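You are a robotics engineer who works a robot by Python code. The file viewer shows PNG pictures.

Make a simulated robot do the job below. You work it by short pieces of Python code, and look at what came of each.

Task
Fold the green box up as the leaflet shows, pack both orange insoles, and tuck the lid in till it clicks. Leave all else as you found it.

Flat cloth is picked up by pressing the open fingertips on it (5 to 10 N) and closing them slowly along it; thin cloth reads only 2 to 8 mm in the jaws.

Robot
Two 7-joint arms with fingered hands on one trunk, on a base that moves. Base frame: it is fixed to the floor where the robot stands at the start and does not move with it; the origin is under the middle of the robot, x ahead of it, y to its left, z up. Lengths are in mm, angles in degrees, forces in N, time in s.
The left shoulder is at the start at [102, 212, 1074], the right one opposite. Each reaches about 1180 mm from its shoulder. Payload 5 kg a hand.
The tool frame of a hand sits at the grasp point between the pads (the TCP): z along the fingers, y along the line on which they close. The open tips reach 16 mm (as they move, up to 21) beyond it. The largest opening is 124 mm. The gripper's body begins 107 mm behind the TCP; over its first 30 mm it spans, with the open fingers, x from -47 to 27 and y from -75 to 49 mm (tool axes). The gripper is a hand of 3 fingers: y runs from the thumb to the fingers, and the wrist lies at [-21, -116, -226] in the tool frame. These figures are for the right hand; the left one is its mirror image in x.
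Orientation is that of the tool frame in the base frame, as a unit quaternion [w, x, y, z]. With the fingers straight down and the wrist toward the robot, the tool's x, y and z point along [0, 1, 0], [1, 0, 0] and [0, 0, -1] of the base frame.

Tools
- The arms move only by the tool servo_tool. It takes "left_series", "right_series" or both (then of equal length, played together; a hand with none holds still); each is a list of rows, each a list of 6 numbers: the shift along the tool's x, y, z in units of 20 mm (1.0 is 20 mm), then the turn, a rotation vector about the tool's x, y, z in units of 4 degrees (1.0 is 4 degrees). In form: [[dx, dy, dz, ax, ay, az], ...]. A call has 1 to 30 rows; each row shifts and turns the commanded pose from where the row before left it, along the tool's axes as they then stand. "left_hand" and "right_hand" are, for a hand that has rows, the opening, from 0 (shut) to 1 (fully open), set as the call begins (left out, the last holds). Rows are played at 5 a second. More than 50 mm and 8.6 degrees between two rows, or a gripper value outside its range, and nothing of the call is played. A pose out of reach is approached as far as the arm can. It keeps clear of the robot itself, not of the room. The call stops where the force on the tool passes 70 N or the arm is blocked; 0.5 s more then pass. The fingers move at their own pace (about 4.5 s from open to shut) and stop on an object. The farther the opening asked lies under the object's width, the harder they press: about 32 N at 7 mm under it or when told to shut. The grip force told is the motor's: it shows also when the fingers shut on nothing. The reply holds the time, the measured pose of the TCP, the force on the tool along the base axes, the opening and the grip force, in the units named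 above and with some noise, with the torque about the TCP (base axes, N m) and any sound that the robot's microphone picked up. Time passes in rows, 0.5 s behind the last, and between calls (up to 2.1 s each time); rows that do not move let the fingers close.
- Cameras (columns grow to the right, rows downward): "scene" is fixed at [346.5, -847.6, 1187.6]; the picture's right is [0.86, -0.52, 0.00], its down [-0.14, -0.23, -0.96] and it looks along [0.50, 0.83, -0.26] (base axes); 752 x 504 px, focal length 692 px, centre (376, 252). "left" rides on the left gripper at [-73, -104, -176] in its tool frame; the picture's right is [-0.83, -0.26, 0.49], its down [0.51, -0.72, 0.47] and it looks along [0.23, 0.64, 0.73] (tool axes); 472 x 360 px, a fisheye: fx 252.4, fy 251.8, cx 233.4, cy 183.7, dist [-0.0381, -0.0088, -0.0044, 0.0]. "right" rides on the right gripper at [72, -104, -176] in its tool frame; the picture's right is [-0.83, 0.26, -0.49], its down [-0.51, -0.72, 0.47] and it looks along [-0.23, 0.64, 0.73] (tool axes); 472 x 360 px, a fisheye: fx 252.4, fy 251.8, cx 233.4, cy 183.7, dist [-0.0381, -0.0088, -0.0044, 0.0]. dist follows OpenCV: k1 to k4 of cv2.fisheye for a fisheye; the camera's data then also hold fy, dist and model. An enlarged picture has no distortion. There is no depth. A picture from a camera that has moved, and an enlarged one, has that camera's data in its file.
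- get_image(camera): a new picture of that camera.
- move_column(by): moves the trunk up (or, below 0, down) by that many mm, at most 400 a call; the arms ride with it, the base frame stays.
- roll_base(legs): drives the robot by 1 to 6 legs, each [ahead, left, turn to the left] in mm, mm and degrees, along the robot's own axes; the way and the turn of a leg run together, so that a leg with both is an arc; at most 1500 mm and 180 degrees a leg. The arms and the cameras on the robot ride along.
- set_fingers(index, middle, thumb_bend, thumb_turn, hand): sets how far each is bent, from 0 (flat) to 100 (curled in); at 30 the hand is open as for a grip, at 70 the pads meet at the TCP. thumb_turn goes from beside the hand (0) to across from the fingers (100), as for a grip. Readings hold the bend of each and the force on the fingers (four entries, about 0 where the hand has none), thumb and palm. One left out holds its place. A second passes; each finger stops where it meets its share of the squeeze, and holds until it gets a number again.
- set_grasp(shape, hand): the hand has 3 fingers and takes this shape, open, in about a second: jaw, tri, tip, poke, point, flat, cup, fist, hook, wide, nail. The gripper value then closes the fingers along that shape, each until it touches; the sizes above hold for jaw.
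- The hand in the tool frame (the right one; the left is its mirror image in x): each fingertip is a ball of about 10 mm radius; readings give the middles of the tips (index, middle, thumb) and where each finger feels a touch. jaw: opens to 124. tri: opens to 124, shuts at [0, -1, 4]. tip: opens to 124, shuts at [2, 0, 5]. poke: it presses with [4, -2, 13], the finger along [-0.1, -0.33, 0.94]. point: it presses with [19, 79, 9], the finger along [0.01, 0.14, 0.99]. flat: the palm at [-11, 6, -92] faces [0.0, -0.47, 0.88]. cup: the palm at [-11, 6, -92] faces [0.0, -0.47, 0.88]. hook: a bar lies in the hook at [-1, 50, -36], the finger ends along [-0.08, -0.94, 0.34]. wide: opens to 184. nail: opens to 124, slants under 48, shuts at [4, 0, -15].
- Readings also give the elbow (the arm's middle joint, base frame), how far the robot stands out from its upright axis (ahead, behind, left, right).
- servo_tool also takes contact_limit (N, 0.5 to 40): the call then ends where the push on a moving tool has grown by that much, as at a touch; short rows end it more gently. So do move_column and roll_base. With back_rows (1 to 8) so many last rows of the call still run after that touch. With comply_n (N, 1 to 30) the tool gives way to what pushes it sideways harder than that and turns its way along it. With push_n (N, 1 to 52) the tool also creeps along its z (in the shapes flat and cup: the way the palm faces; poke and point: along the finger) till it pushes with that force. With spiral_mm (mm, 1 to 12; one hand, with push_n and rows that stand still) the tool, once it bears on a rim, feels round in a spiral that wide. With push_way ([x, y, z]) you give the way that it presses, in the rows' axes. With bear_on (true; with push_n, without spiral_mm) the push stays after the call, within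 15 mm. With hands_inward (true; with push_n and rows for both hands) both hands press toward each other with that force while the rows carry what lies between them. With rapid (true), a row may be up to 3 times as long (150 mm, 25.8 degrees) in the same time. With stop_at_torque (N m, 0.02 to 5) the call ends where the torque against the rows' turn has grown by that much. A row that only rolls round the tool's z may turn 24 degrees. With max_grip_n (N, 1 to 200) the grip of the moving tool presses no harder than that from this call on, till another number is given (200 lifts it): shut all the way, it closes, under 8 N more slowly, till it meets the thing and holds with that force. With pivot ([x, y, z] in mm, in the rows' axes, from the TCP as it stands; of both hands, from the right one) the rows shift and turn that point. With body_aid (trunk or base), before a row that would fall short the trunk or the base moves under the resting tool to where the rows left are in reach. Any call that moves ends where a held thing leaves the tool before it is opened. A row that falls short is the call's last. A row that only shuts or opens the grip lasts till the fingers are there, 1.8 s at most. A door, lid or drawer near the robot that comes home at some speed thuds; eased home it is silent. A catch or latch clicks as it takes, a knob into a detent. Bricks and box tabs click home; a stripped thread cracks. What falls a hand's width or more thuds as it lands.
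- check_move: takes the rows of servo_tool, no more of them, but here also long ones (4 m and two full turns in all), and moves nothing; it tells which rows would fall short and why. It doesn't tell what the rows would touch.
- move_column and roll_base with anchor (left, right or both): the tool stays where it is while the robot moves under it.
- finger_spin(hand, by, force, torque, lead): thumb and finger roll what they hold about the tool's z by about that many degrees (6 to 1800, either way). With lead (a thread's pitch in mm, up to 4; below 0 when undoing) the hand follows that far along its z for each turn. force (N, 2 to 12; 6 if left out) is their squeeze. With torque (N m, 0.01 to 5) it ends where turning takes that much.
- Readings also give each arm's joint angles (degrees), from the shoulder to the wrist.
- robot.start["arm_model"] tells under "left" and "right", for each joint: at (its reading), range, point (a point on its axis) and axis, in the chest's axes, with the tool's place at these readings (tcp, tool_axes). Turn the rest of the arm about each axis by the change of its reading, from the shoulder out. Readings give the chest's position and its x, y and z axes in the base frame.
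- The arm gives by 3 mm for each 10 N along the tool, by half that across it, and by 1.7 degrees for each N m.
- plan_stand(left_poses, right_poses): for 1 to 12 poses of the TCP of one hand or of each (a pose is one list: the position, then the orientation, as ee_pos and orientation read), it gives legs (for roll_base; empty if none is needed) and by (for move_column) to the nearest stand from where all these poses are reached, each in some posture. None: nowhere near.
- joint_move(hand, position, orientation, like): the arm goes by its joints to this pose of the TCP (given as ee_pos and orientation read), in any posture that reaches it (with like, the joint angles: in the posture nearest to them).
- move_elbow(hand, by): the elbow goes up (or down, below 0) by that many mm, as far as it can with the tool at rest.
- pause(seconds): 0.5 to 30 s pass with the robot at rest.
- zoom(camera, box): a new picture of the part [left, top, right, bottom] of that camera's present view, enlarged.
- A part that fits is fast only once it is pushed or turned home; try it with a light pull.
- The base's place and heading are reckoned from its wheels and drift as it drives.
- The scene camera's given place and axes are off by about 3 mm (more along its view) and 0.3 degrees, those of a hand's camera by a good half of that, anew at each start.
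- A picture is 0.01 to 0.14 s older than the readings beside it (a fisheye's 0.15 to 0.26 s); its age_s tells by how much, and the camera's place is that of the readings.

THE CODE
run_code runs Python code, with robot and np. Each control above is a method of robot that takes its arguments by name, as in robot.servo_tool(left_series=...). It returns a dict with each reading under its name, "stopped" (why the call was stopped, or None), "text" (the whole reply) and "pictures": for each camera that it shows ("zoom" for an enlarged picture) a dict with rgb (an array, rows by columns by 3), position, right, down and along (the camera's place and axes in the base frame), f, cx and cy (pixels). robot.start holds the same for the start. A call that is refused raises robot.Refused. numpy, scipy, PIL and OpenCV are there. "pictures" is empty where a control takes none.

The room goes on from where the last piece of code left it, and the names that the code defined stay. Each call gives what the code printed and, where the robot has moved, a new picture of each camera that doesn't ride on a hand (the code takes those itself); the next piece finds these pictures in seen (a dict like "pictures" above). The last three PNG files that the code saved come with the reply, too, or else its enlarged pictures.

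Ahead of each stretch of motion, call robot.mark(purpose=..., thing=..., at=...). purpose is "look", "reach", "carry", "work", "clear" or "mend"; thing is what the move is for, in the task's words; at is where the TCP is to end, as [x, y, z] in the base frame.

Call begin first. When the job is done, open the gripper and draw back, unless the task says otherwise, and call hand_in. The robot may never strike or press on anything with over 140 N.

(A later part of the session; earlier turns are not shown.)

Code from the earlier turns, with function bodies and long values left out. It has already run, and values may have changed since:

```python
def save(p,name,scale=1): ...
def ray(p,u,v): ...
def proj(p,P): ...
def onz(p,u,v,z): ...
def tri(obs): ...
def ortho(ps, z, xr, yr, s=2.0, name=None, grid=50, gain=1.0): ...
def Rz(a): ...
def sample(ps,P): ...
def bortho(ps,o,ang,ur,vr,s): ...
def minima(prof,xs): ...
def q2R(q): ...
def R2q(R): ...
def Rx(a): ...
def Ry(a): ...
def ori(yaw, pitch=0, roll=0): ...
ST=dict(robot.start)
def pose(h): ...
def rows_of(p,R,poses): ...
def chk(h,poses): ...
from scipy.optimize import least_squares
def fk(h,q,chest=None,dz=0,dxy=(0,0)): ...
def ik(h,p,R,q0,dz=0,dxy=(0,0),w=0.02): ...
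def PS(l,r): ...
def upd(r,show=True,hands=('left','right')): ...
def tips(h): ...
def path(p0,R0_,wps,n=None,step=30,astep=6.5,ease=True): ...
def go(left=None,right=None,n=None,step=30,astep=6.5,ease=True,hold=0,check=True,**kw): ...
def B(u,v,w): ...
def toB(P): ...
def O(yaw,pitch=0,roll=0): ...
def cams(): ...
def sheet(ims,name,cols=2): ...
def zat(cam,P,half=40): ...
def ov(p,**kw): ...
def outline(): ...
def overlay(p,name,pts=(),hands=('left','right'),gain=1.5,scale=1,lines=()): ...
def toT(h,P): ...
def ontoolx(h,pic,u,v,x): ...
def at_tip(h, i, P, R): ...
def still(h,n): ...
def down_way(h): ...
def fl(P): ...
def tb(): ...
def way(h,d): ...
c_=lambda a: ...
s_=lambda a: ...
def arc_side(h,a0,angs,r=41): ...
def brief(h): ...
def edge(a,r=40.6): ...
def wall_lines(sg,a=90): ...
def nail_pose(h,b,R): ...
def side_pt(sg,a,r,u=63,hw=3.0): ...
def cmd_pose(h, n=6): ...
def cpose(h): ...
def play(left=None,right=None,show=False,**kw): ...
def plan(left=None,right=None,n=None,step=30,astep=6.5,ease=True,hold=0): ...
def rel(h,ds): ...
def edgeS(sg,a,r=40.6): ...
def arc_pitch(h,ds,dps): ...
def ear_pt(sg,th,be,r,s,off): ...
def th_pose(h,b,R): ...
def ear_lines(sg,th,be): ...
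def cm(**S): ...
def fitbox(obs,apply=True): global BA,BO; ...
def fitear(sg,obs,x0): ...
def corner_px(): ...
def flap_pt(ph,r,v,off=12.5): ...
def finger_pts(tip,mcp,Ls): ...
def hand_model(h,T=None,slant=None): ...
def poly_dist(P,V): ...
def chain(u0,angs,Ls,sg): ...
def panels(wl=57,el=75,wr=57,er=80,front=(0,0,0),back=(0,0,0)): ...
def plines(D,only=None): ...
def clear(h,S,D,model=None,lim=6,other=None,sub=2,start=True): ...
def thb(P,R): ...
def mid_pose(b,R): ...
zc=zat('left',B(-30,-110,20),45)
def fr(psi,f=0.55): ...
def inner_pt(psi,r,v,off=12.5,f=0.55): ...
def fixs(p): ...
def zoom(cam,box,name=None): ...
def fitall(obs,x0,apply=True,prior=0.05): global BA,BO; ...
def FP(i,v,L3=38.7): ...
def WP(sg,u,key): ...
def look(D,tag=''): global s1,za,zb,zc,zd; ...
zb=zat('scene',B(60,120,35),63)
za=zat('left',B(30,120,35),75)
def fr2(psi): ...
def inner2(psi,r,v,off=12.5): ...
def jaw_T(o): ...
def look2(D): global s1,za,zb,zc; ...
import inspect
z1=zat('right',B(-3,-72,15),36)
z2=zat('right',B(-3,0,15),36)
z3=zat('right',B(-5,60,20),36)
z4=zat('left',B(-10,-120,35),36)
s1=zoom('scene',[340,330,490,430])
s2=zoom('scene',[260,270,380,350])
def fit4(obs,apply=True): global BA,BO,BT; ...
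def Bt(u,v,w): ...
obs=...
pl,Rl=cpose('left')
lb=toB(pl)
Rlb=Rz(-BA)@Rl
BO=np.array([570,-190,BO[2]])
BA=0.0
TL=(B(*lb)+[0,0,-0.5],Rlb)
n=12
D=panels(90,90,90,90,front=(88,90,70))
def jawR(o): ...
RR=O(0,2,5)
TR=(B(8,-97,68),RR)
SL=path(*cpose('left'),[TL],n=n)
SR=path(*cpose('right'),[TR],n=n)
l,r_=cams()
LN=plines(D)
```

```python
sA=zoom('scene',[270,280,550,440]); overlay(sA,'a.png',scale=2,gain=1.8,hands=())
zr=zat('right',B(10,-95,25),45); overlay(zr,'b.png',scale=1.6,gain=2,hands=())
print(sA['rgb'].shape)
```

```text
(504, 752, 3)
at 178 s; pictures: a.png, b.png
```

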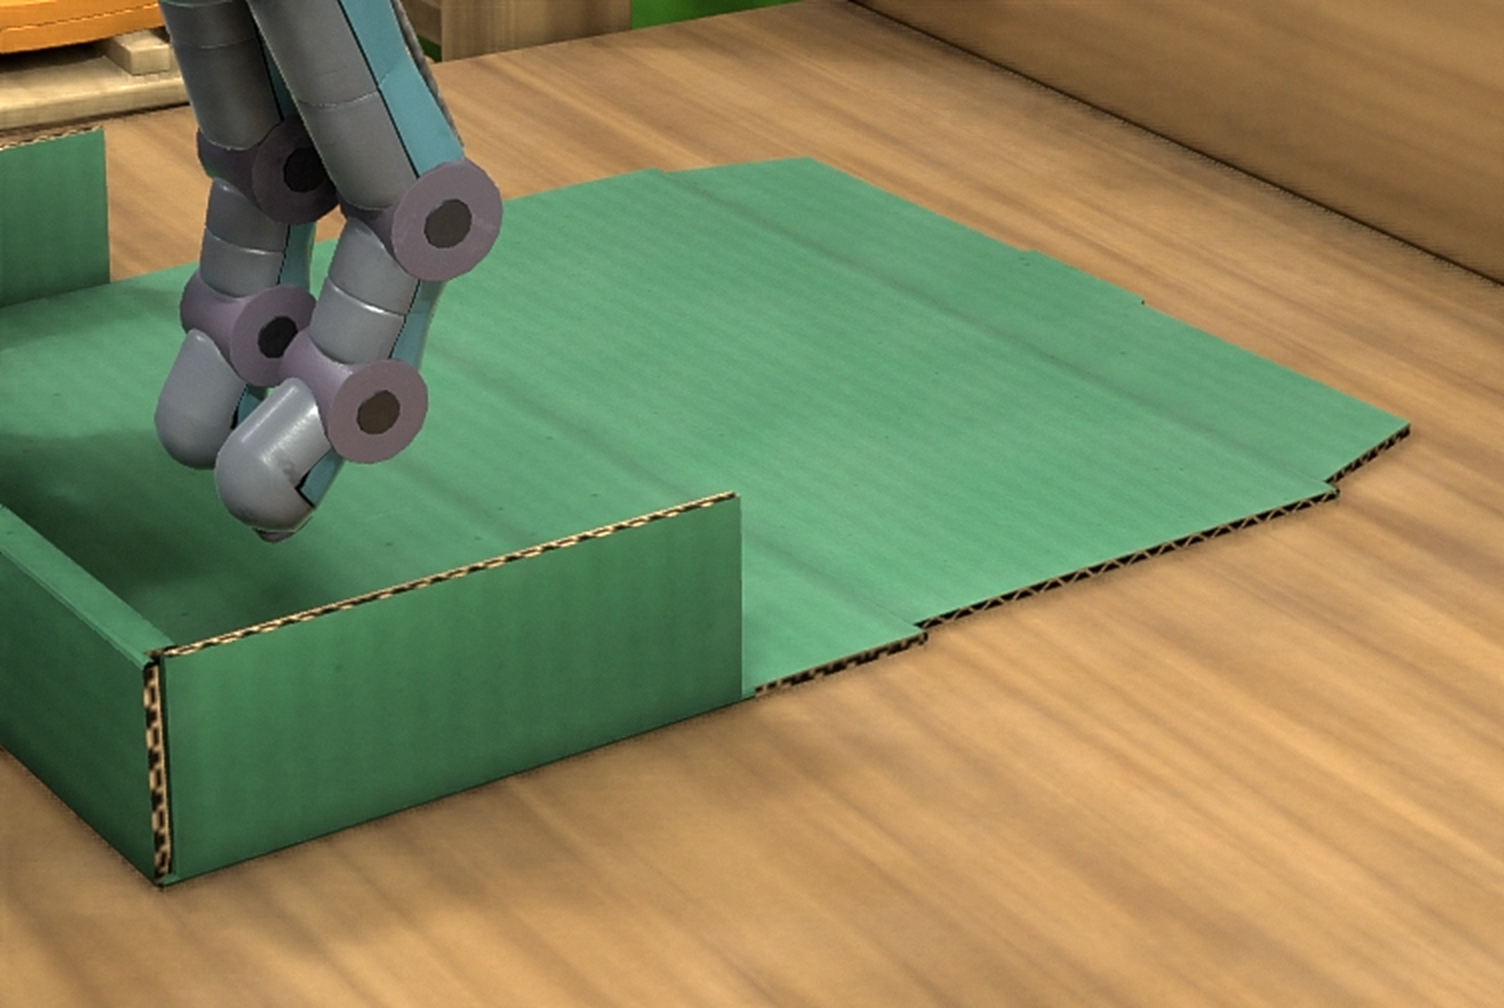

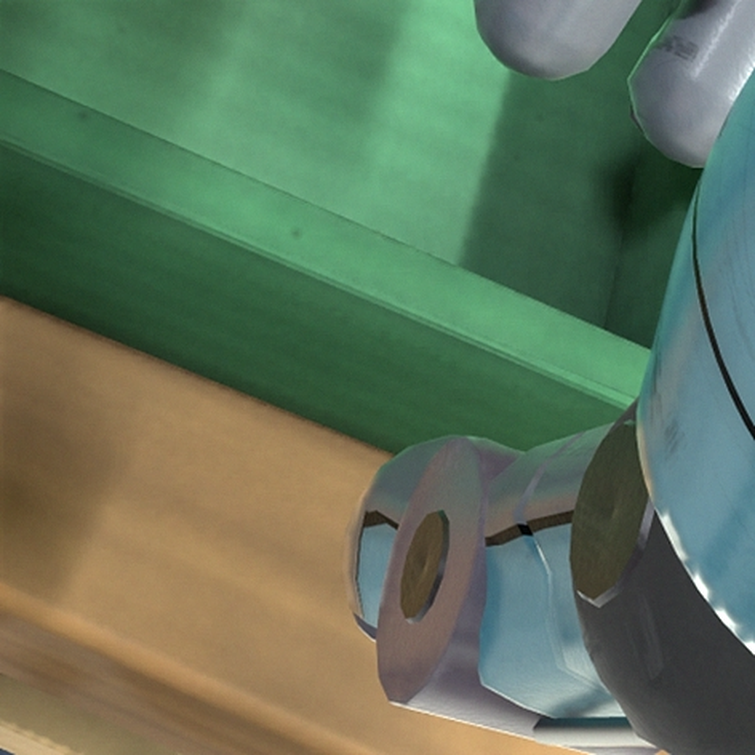

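```python
P_=[(161,886,(-1.5,-132.5,0)),(740,497,(123.5,-133,43)),(742,697,(123.5,-133,2)),(109,283,(123.5,130,3)),(104,131,(123.5,130,43)),(927,631,(168,-131.2,3)),(1339,488,(284.7,-126.7,3)),(1410,424,(325.2,-110,3)),(810,157,(325.2,110,3)),(657,168,(284.7,126.7,3))]
fit4([(sA,u/2,v/2,b) for u,v,b in P_])
def tlines(D,only=None): return [[Bt(*v) for v in list(V)+[V[0]]] for k_,V in D.items() if only is None or k_ in only]
LN=tlines(D,('outer','strip','inner','wallR'))
sheet([ov(z,gain=1.8,scale=1.5,lines=LN) for z in(za,zb,zc,zr)],'b.png')
for h in('left','right'): brief(h)
```

```text
fit [ 5.7450e+02 -1.8692e+02  2.8800e+00 -1.3000e-01] [1.3 1.5 0.6 0.4 0.7 1.  1.2 0.5 0.7 0.7]
left t 177.9 tcp [ 6.2 60.3 25.3] F [1.3, -0.6, 3.6] ff [13.4, 10.9, 0.1, 0.0, 24.0, 0.0] tips [[22.5, 47.6, 23.3], [22.6, 73.9, 24.0], [-8.3, 60.1, 17.7]] stopped None
right t 177.9 tcp [ -1.6 -99.6  67. ] F [-0.1, 0.0, -0.3] ff [0.0, 0.0, 0.0, 0.0, 0.1, 0.0] tips [[32.6, -92.7, 62.8], [30.7, -116.9, 61.5], [-35.6, -97.3, 62.4]] stopped None
at 178 s; pictures: b.png
```

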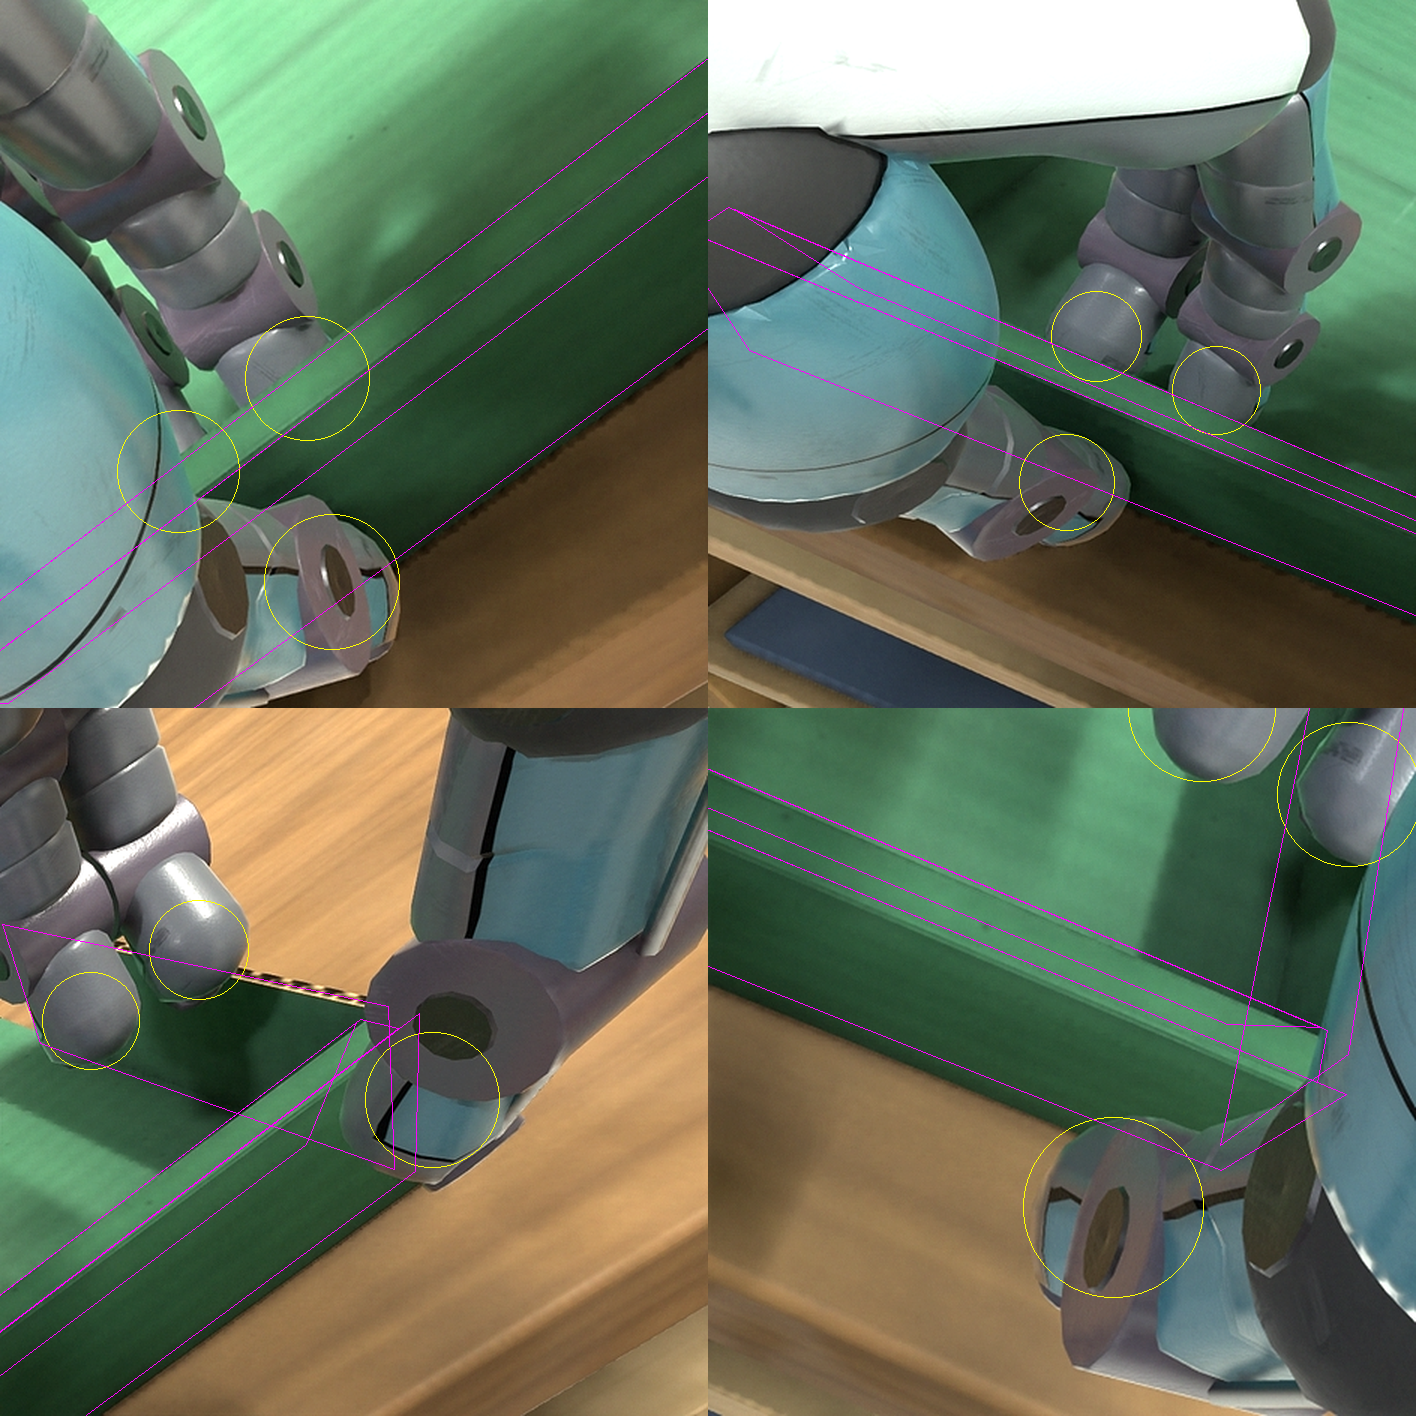

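```python
RR=O(0,2,5)
SR=path(*cpose('right'),[(B(6,-95,52),RR),(B(7.5,-94,23),RR)],n=5)
clear('right',SR,D); cm(right=SR)
robot.mark(purpose='work',thing='inner front wall of the green box',at=fl(SR[-1][0]))
play(right=SR); brief('right')
play(right=[cpose('right')]*6,right_hand=0.0,max_grip_n=200)
brief('left');brief('right');print(ST['left_gripper_width'],ST['left_grasp_force'],ST['right_gripper_width'],ST['right_grasp_force'],ST['right_bend'])
look2(D)
```

```text
right 5 {'floor': ('middleN', 1.1), 'table': ('middleN', 4.1)}
right err [-0.6 -0.1 -0.6] [-0.1 -0.2 -0. ] touch None
right t 179.3 tcp [  6.9 -94.   22.4] F [0.3, -0.9, -0.6] ff [0.1, 0.1, 0.0, 0.0, 0.1, 0.0] tips [[40.7, -85.4, 18.2], [40.1, -109.6, 16.9], [-27.2, -93.4, 17.9]] stopped None
right err [ 0.6 -0.3 -0.1] [-0.   0.2 -0.1] touch [[9.7, 4.4, 2.5], [-16.5, 4.6, 3.9], [0.1, -4.9, 1.1]]
left t 182.3 tcp [ 5.8 61.5 25. ] F [-0.6, 1.3, 0.9] ff [11.0, 8.7, 0.1, 0.1, 20.0, 0.1] tips [[18.3, 50.5, 22.2], [18.2, 75.5, 25.2], [-4.7, 62.2, 20.2]] stopped None
right t 182.3 tcp [  7.9 -94.3  22.9] F [0.3, -0.3, -1.0] ff [16.5, 8.3, 0.0, 0.0, 24.4, 0.1] tips [[19.1, -84.8, 20.7], [19.1, -109.7, 18.6], [-5.3, -94.6, 21.0]] stopped None
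11.4 19.6 11.5 32.2 [70.0, 70.0, 65.0, 100.0]
at 182 s; pictures: scene, b.png
```

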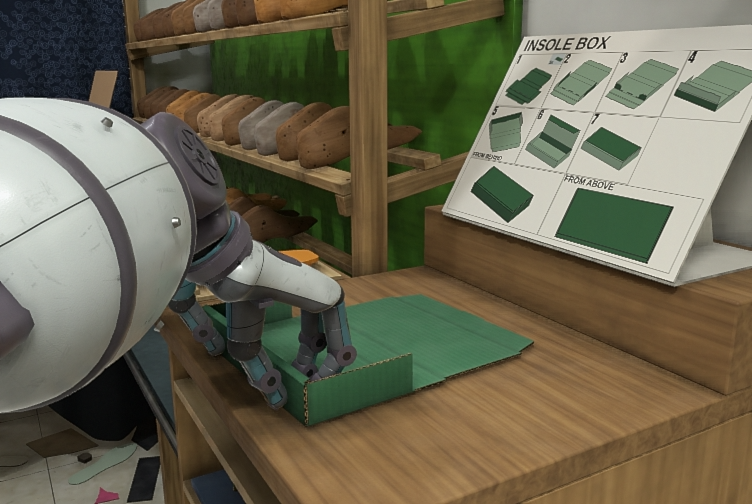

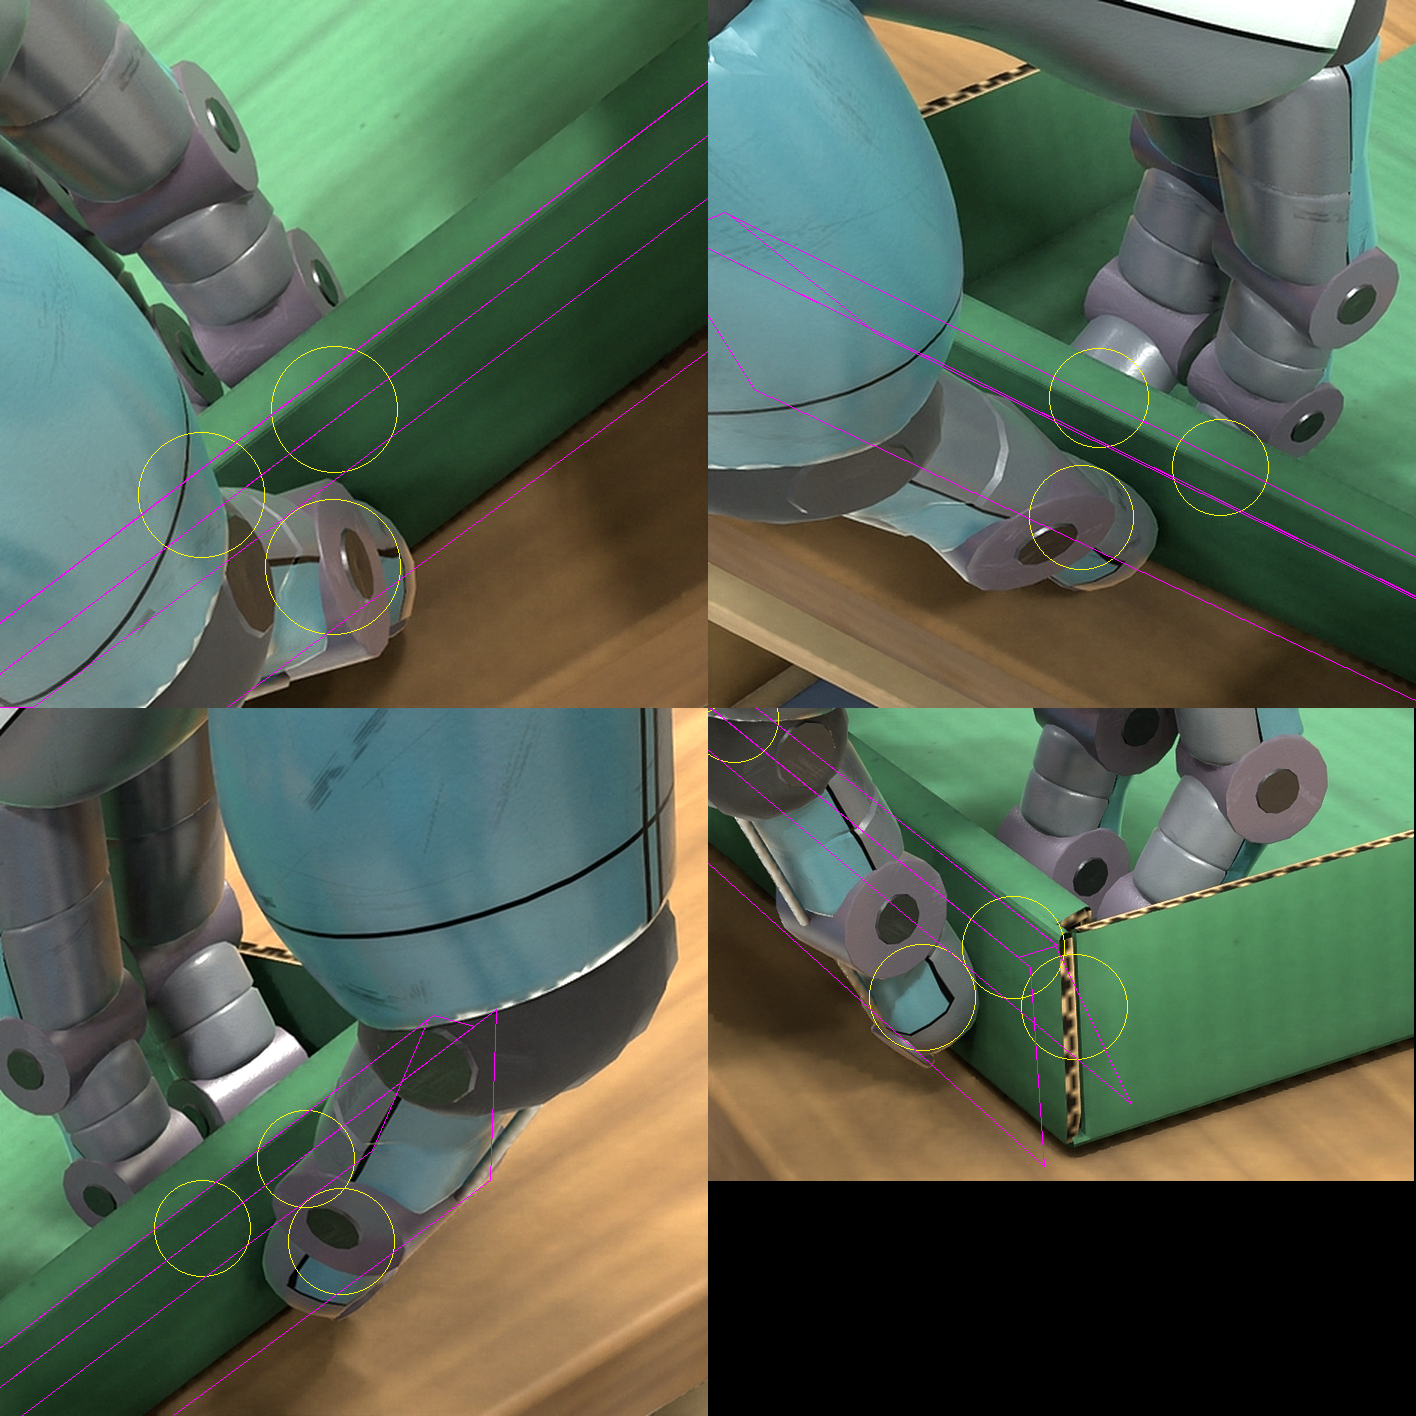

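```python
def pitch_series(h,dps,dws,dus=None):
    p,R=cpose(h); dus=dus or [0]*len(dps)
    return [(p+Rz(BA)@np.array([du,0,dw]),Rz(BA)@Ry(-dp)@Rz(-BA)@R) for dp,dw,du in zip(dps,dws,dus)]
dps=[-1.5,-4.5,-7.5,-10.5,-13,-14]; dws=[-1,-2.5,-3.5,-4.3,-4.8,-5]
SL=pitch_series('left',dps,dws); SR=pitch_series('right',dps,dws)
cm(left=SL,right=SR)
robot.mark(purpose='work',thing='inner front wall of the green box',at=fl(SR[-1][0]))
r=play(left=SL,right=SR)
brief('left');brief('right');print(ST['left_gripper_width'],ST['left_grasp_force'],ST['right_gripper_width'],ST['right_grasp_force'],ST['left_wrist_torque'],ST['right_wrist_torque'])
print([ (k_,v) for k_,v in r.items() if 'sound' in k_ or 'heard' in k_])
D=panels(90,90,90,90,front=(90,90,90))
look2(D)
```

```text
left err [0.9 0.1 3.2] [-0.3 -0.4  0. ] touch [[-10.2, 7.1, 3.9], [15.1, 1.5, 1.3], [-0.7, -4.1, 2.4]]
right err [-0.1  0.3  0.9] [ 0.3 -0.3 -0.1] touch [[7.7, 4.7, 3.0], [-15.8, 4.4, 4.1], [-0.1, -6.7, 0.4]]
left t 183.9 tcp [ 7.2 61.2 23.6] F [1.7, 0.2, 8.6] ff [12.5, 9.2, 0.0, 0.0, 21.1, 0.0] tips [[17.8, 49.4, 18.5], [19.1, 75.9, 21.6], [-5.4, 61.0, 21.6]] stopped None
right t 183.9 tcp [  7.3 -93.8  18.9] F [2.1, 0.2, 4.2] ff [20.0, 8.9, 0.1, 0.0, 26.3, 0.0] tips [[16.6, -85.4, 14.7], [16.7, -109.9, 12.9], [-6.1, -93.6, 19.9]] stopped None
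10.9 21.5 11.6 32.2 [-0.03, -0.08, -0.01] [0.02, -0.22, 0.0]
[]
at 184 s; pictures: scene, b.png
```

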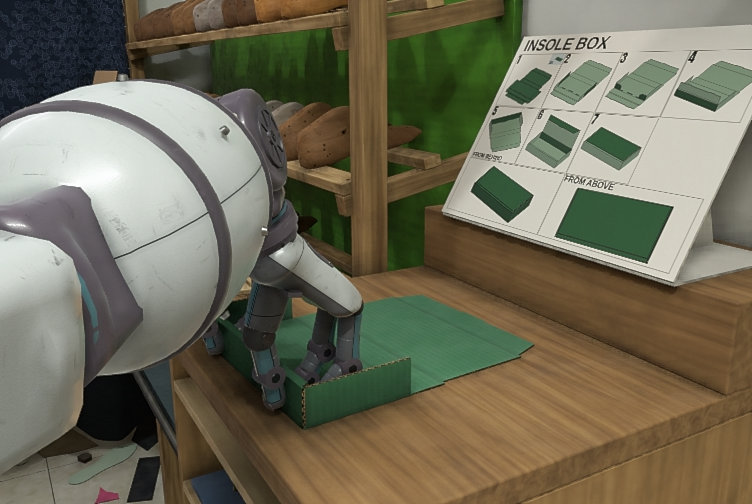

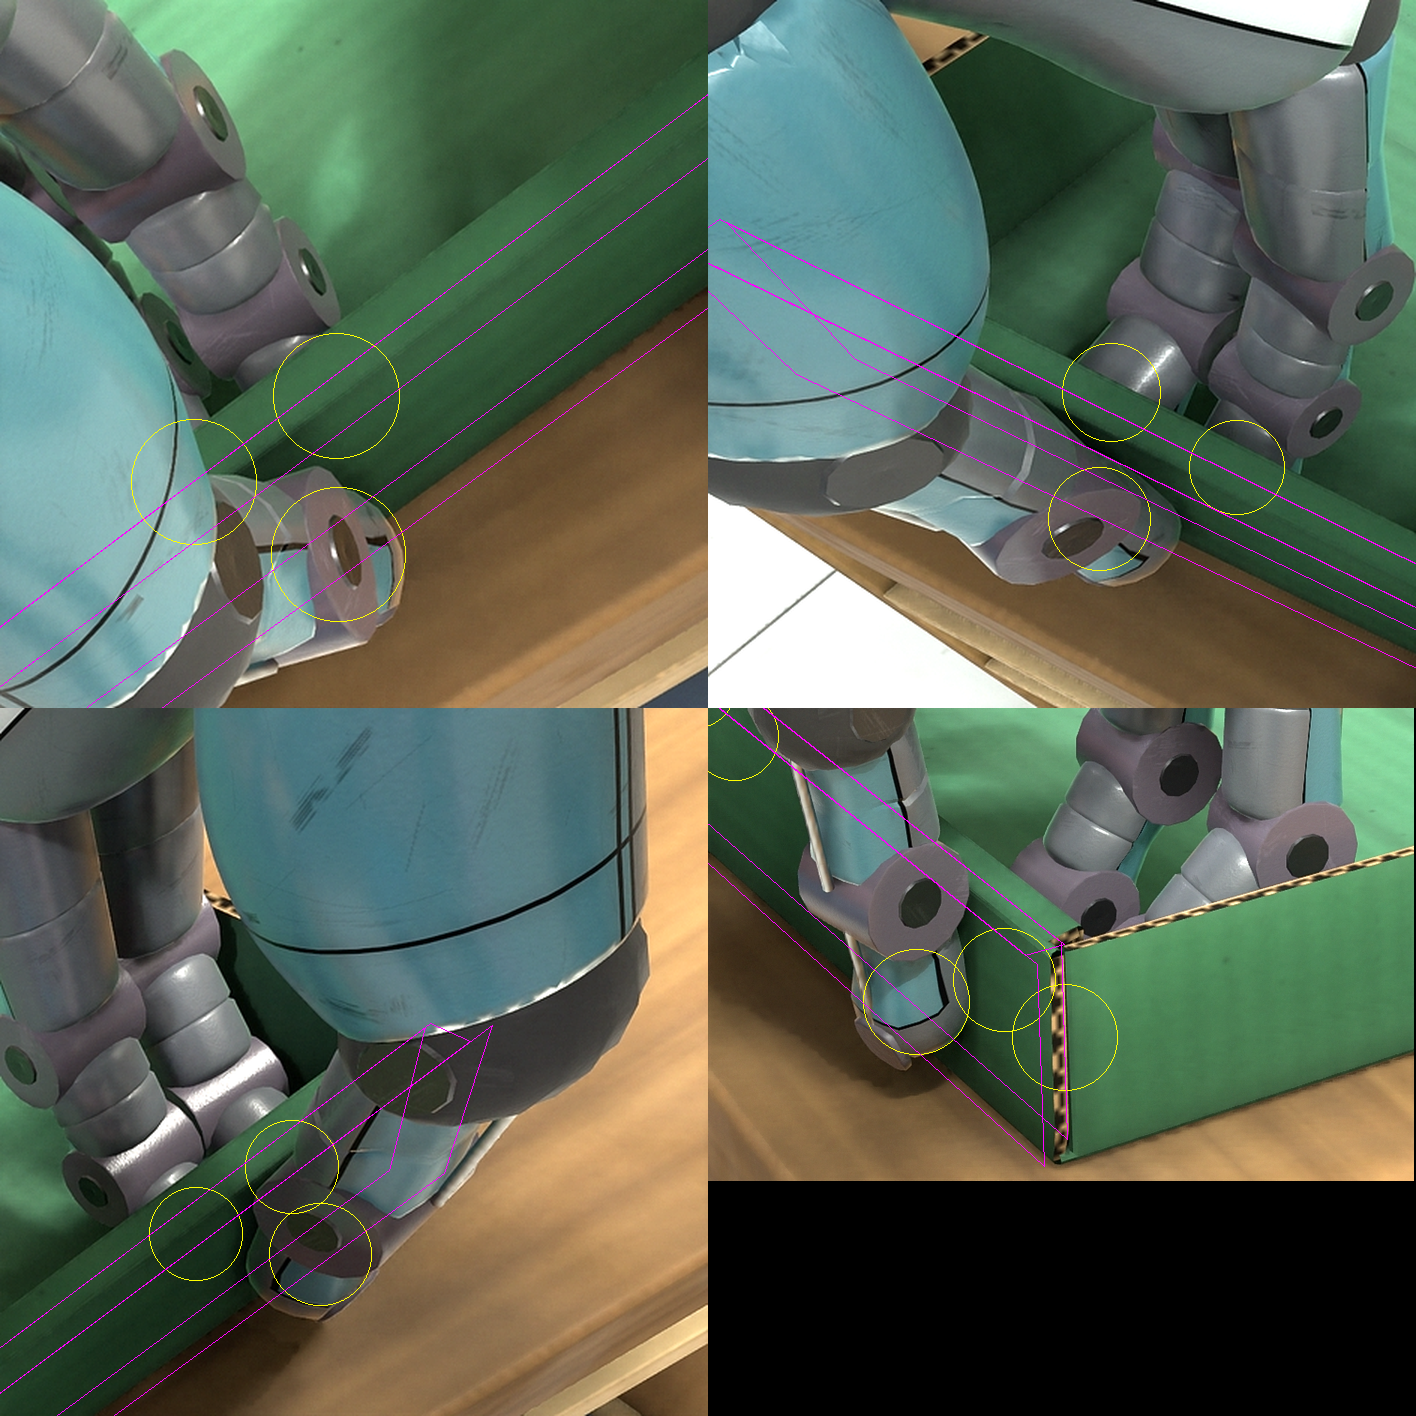

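```python
print(r['text'])
s1=zat('scene',B(6,-130,38),20); overlay(s1,'a.png',scale=1.3,gain=2,hands=())
```

```text
time: 183.9
left_ee_pos: [578.6, -125.4, 882.8]
left_orientation: [-0.021, 0.747, 0.663, -0.048]
left_ft_force: [1.7, 0.2, 8.6]
left_wrist_torque: [-0.03, -0.08, -0.01]
left_gripper_width: 10.9
left_grasp_force: 21.5
left_shape: fingers
left_bend: [69.0, 71.0, 69.0, 100.0]
left_finger forces: [12.5, 9.2, 0.0, 0.0, 21.1, 0.0]
left_fingertips: [[-9.7, 12.9, 4.3], [16.5, 9.4, 0.4], [-2.2, -12.1, 3.3]]
left_touch: [[-10.2, 7.1, 3.9], [15.1, 1.5, 1.3], [-0.7, -4.1, 2.4]]
left_joint angles: [88.8, 16.6, -65.6, 122.8, 34.9, -109.6, 74.5]
left_elbow: [485.5, 315.3, 928.3]
right_ee_pos: [586.5, -280.2, 878.1]
right_orientation: [-0.103, 0.69, 0.715, -0.043]
right_ft_force: [2.1, 0.2, 4.2]
right_wrist_torque: [0.02, -0.22, 0.0]
right_gripper_width: 11.6
right_grasp_force: 32.2
right_shape: jaw
right_bend: [71.0, 70.0, 65.0, 100.0]
right_finger forces: [20.0, 8.9, 0.1, 0.0, 26.3, 0.0]
right_fingertips: [[8.2, 9.9, 3.0], [-16.4, 10.5, 2.5], [-0.1, -13.3, 1.7]]
right_touch: [[7.7, 4.7, 3.0], [-15.8, 4.4, 4.1], [-0.1, -6.7, 0.4]]
right_joint angles: [86.0, 72.8, -57.0, 130.1, 64.0, -76.1, 54.8]
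right_elbow: [234.5, -661.2, 1088.9]
left joints allow a turn about the tool's z of: [250.0, -40.0]
right joints allow a turn about the tool's z of: [110.0, -220.0]
trunk travel left (down, up): [-363.0, 200.0]
robot x, y, heading: [-0.3, -2.7, 0.1]
stands out: [661.0, 282.0, 403.0, 747.0]
chest position: [66.2, 0.9, 1180.7]
chest axes: [[0.8495, 0.0, -0.5277], [-0.0002, 1.0, -0.0003], [0.5277, 0.0003, 0.8495]]
at 184 s; pictures: a.png
```

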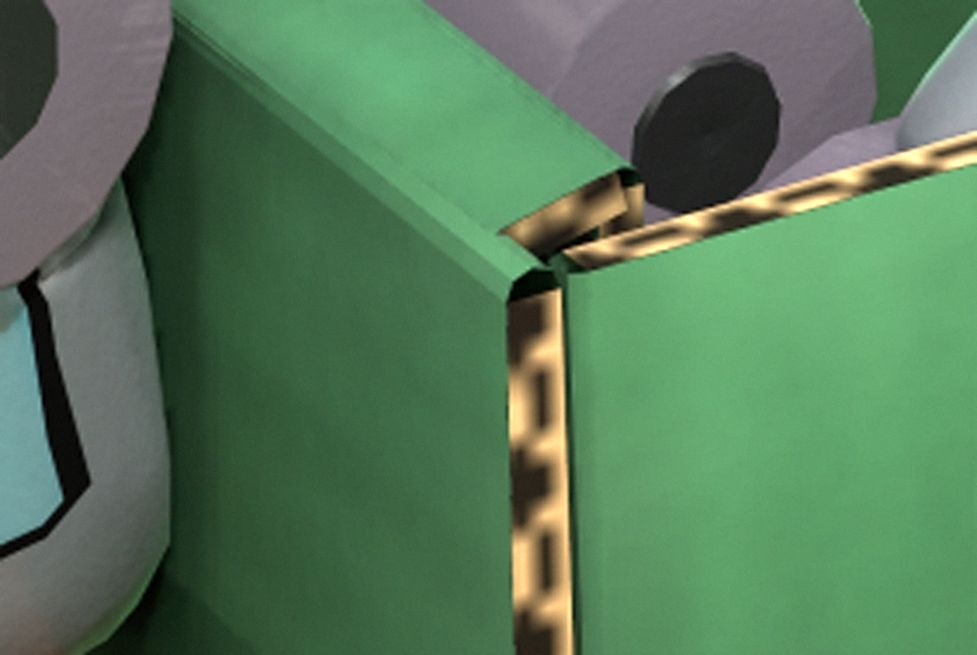

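```python
SL=pitch_series('left',[-2,-5,-8,-10,-11],[-1,-2.2,-3.4,-4.4,-5]); SR=pitch_series('right',[-1,-2.5,-4,-5,-5.5],[-0.7,-1.6,-2.5,-3.2,-3.6])
cm(left=SL,right=SR)
r=play(left=SL,right=SR)
brief('left');brief('right');print(ST['left_gripper_width'],ST['left_grasp_force'],ST['right_gripper_width'],ST['right_grasp_force'],ST['left_wrist_torque'],ST['right_wrist_torque'])
s1=zat('scene',B(6,-130,38),20); overlay(s1,'a.png',scale=1.3,gain=2,hands=())
```

```text
left err [ 3.  -0.4  6.1] [ 0.1 -0.3  0. ] touch [[-9.9, 5.4, 5.7], [11.2, 4.1, 8.1], [-2.0, -6.3, 2.7]]
right err [0.5 0.4 4.8] [-0.2 -0.6 -0.1] touch [[6.2, 4.2, 5.5], [-16.2, 7.3, 6.9], [-0.8, -8.5, -0.2]]
left t 185.2 tcp [ 9.1 61.  21.4] F [4.6, -1.4, 15.7] ff [15.0, 13.0, 0.1, 0.1, 24.0, 0.1] tips [[18.4, 50.2, 16.3], [20.4, 75.7, 17.2], [-4.6, 60.2, 21.2]] stopped None
right t 185.2 tcp [  8.1 -93.5  18.8] F [4.2, 1.1, 11.3] ff [24.1, 16.3, 0.1, 0.0, 27.3, 0.0] tips [[15.7, -86.0, 14.2], [16.2, -108.3, 12.8], [-7.1, -94.5, 21.0]] stopped None
10.9 25.8 10.4 31.3 [-0.03, -0.32, -0.03] [0.01, -0.37, -0.02]
at 185 s; pictures: scene, a.png
```

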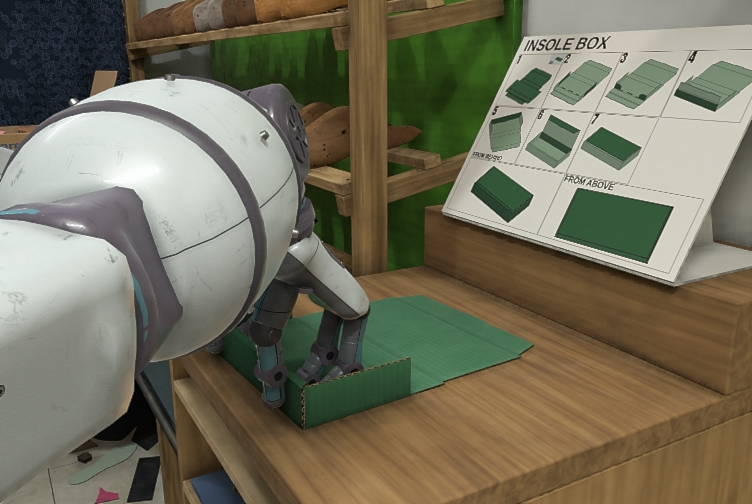

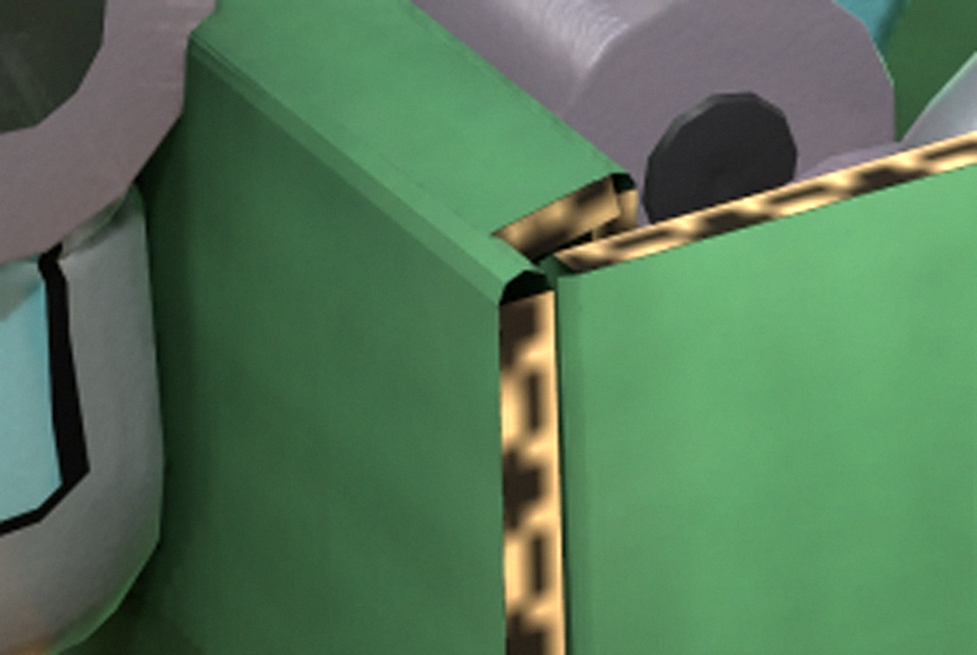

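```python
BO=B(2.8,0,0); BT=0
RR=O(0,-17,10)
THJ=np.array([0,-30.5,3.0])
def thj(b,R): return (B(*b)-R@THJ,R)
p0,R0_=cpose('right'); pm=pose('right')[0]
SR=[(p0+[0,0,3],R0_),(p0+[0,0,6],R0_),(p0+[0,0,9],R0_)]
SR+=path(*SR[-1],[(pm+[0,3,32],R0_),thj((-8,-78,64),RR),thj((6,-72,62),RR)],n=6)
SL=rel('left',[(0.3*min(i,3),0,min(i,3)) for i in range(1,10)])
clear('right',SR[3:],D,model=hand_model('right',jawR(41)),start=False)
cm(left=SL,right=SR)
print([toB(p+R@THJ).round(0).tolist() for p,R in SR])
```

```text
right 0 {'floor': ('middleN', 1.4), 'wallR': ('middle2', 5.7), 'table': ('middleN', 4.4)}
[[-25.0, -94.0, 23.0], [-25.0, -94.0, 26.0], [-25.0, -94.0, 29.0], [-25.0, -93.0, 38.0], [-25.0, -91.0, 53.0], [-23.0, -88.0, 60.0], [-13.0, -81.0, 64.0], [-1.0, -75.0, 63.0], [6.0, -72.0, 62.0]]
at 185 s; pictures: scene
```

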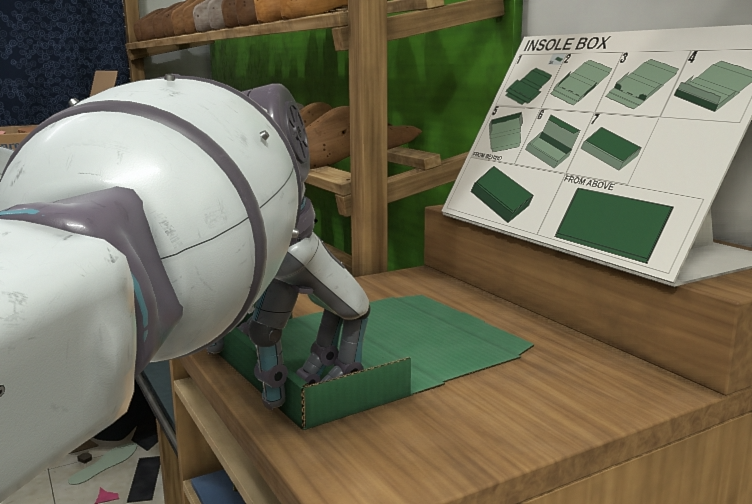

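```python
SR=[(p0+[0,0,3.5],R0_),(p0+[0,0,7],R0_),(p0+[0,0,11],R0_)]
SR+=path(*SR[-1],[(pm+[0,3,32],R0_),thj((-8,-78,65),RR),thj((6,-72,61),RR)],n=6)
robot.mark(purpose='work',thing='top of the inner front wall',at=fl(thj((6,-72,55),RR)[0]))
r=play(left=SL,right=SR,right_hand=0.33); brief('left');brief('right'); print(ST['left_gripper_width'],ST['right_fingertips'])
s1=zat('scene',B(6,-105,45),50); overlay(s1,'a.png',scale=1.3,gain=2)
zl=zat('left',B(6,-72,48),36); overlay(zl,'b.png',scale=1.5,gain=2)
```

```text
left err [2.  0.  3.5] [ 0.  -0.6 -0.3] touch [[-10.1, 5.4, 4.5], [10.7, 4.0, 8.5], [-1.8, -7.2, 2.3]]
right err [-0.7  0.6 -0.1] [-0.2  0.   0.2] touch None
left t 187.3 tcp [ 5.9 61.2 21.5] F [0.3, 0.1, 11.4] ff [13.4, 10.3, 0.1, 0.0, 23.9, 0.0] tips [[15.2, 50.3, 16.4], [17.3, 75.8, 17.3], [-7.8, 60.4, 21.3]] stopped None
right t 187.3 tcp [ 35.4 -70.3  54.9] F [0.8, 0.1, 0.0] ff [0.1, 0.0, 0.1, 0.0, 0.0, 0.0] tips [[62.8, -59.8, 43.4], [63.6, -82.1, 39.7], [5.2, -70.8, 61.2]] stopped None
11.0 [[8.3, 30.0, 4.5], [-14.3, 30.7, 4.1], [0.7, -30.7, 2.8]]
at 187 s; pictures: scene, a.png, b.png
```

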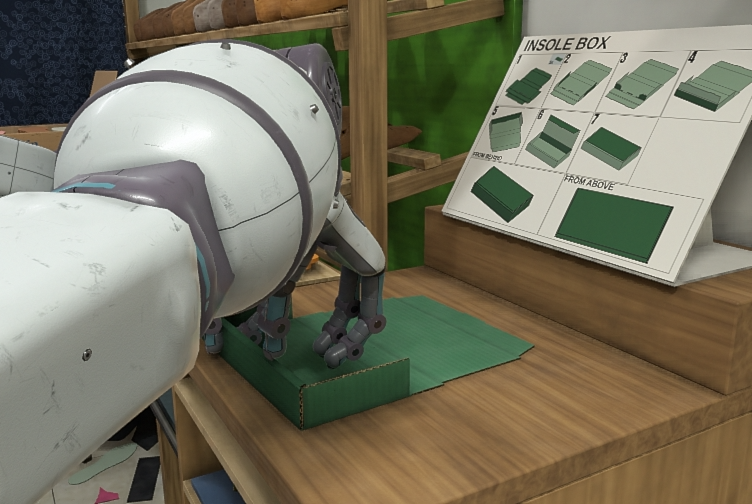

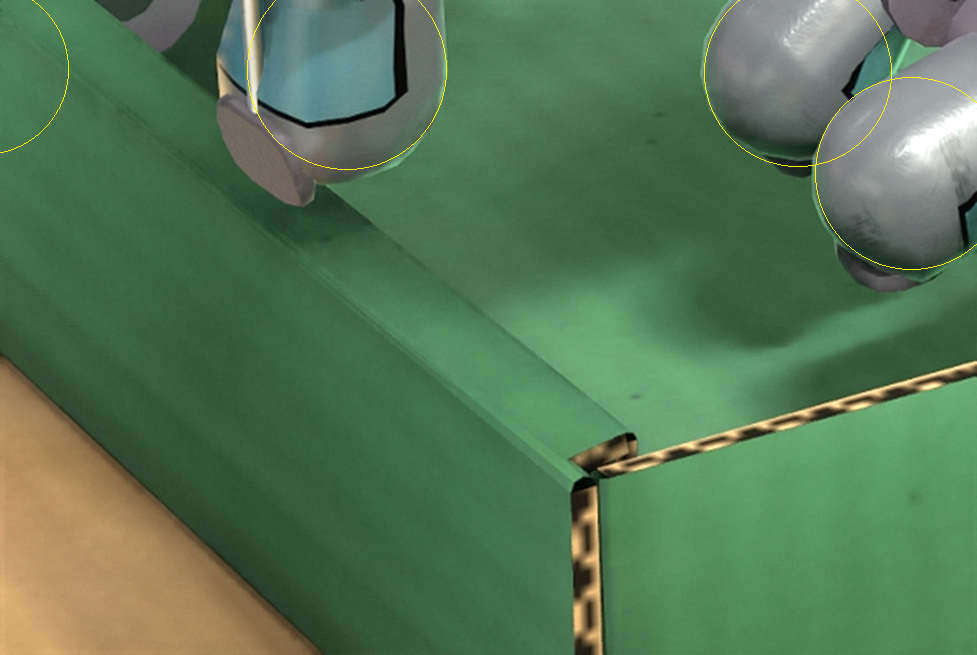

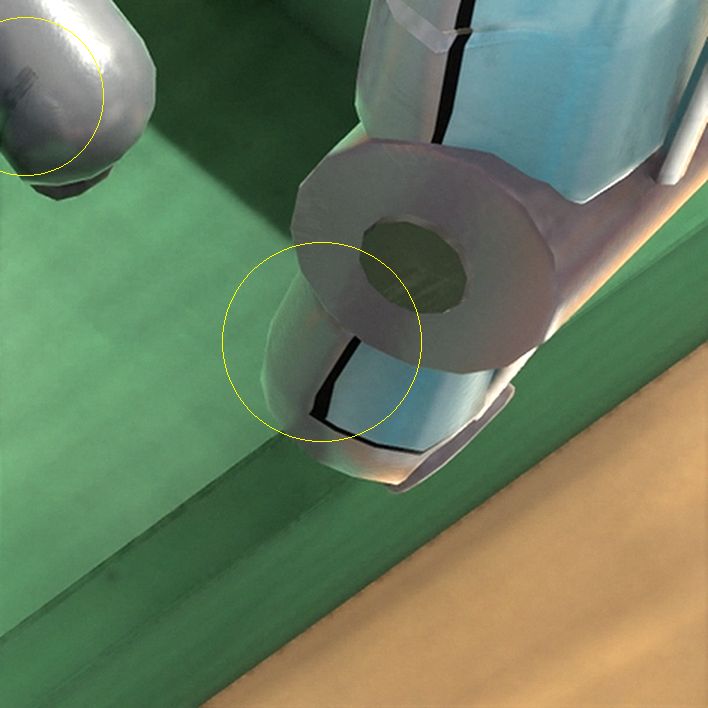

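```python
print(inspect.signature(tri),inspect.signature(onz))
try: print(tri([(s1,300/1.3,204/1.3),(zl,405/1.5,485/1.5)]))
except Exception as e: print(e)
o1,d1=ray(s1,300/1.3,204/1.3); o2,d2=ray(zl,405/1.5,485/1.5)
t=np.linalg.lstsq(np.c_[d1,-d2],o2-o1,rcond=None)[0]; print(toB(o1+t[0]*d1).round(1),toB(o2+t[1]*d2).round(1))
for nm,p,u,v,w in(('s inner',s1,450/1.3,285/1.3,45),('s outer',s1,450/1.3,380/1.3,43),('l inner',zl,150/1.5,533/1.5,45),('l outer',zl,200/1.5,600/1.5,43)):
    o,d=ray(p,u,v); P=o+d*(BO[2]+w-o[2])/d[2]; print(nm,toB(P).round(1))
```

```text
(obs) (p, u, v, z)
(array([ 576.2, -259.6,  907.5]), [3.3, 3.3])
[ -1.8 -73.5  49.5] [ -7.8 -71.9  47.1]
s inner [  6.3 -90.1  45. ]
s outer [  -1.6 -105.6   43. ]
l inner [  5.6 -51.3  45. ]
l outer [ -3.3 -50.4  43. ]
at 187 s; pictures: none, as the robot has not moved
```

```python
play(right=rel('right',[(5,0,-0.5),(7.5,0,-2)]))
r=play(right=[cpose('right')]*6,push_n=25,push_way=way('right',(0,0,-1)),bear_on=True); brief('left');brief('right')
s1=zat('scene',B(6,-105,45),50); overlay(s1,'a.png',scale=1.3,gain=2)
zl=zat('left',B(6,-72,48),36); overlay(zl,'b.png',scale=1.5,gain=2)
```

```text
right err [-0.5 -0.6  0.2] [0.  0.  0.1] touch None
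>> heard: click, click
right err [  1.4   0.2 -22.8] [ 0.1  0.  -0.1] touch [None, [-20.3, 25.5, 15.1], [0.0, -43.6, -0.1]]
left t 189.8 tcp [ 5.  62.  21.5] F [-0.7, -1.0, 9.6] ff [11.9, 11.2, 0.0, 0.0, 24.1, 0.0] tips [[14.3, 51.1, 16.4], [16.4, 76.6, 17.3], [-9.9, 61.0, 21.7]] stopped None
right t 189.8 tcp [ 43.9 -71.1  30. ] F [2.6, 0.2, 2.1] ff [0.0, 0.5, 0.1, 0.1, 3.7, 0.0] tips [[71.2, -60.6, 18.5], [72.1, -82.9, 14.8], [13.7, -71.6, 36.3]] stopped None
at 190 s; pictures: scene, a.png, b.png
```

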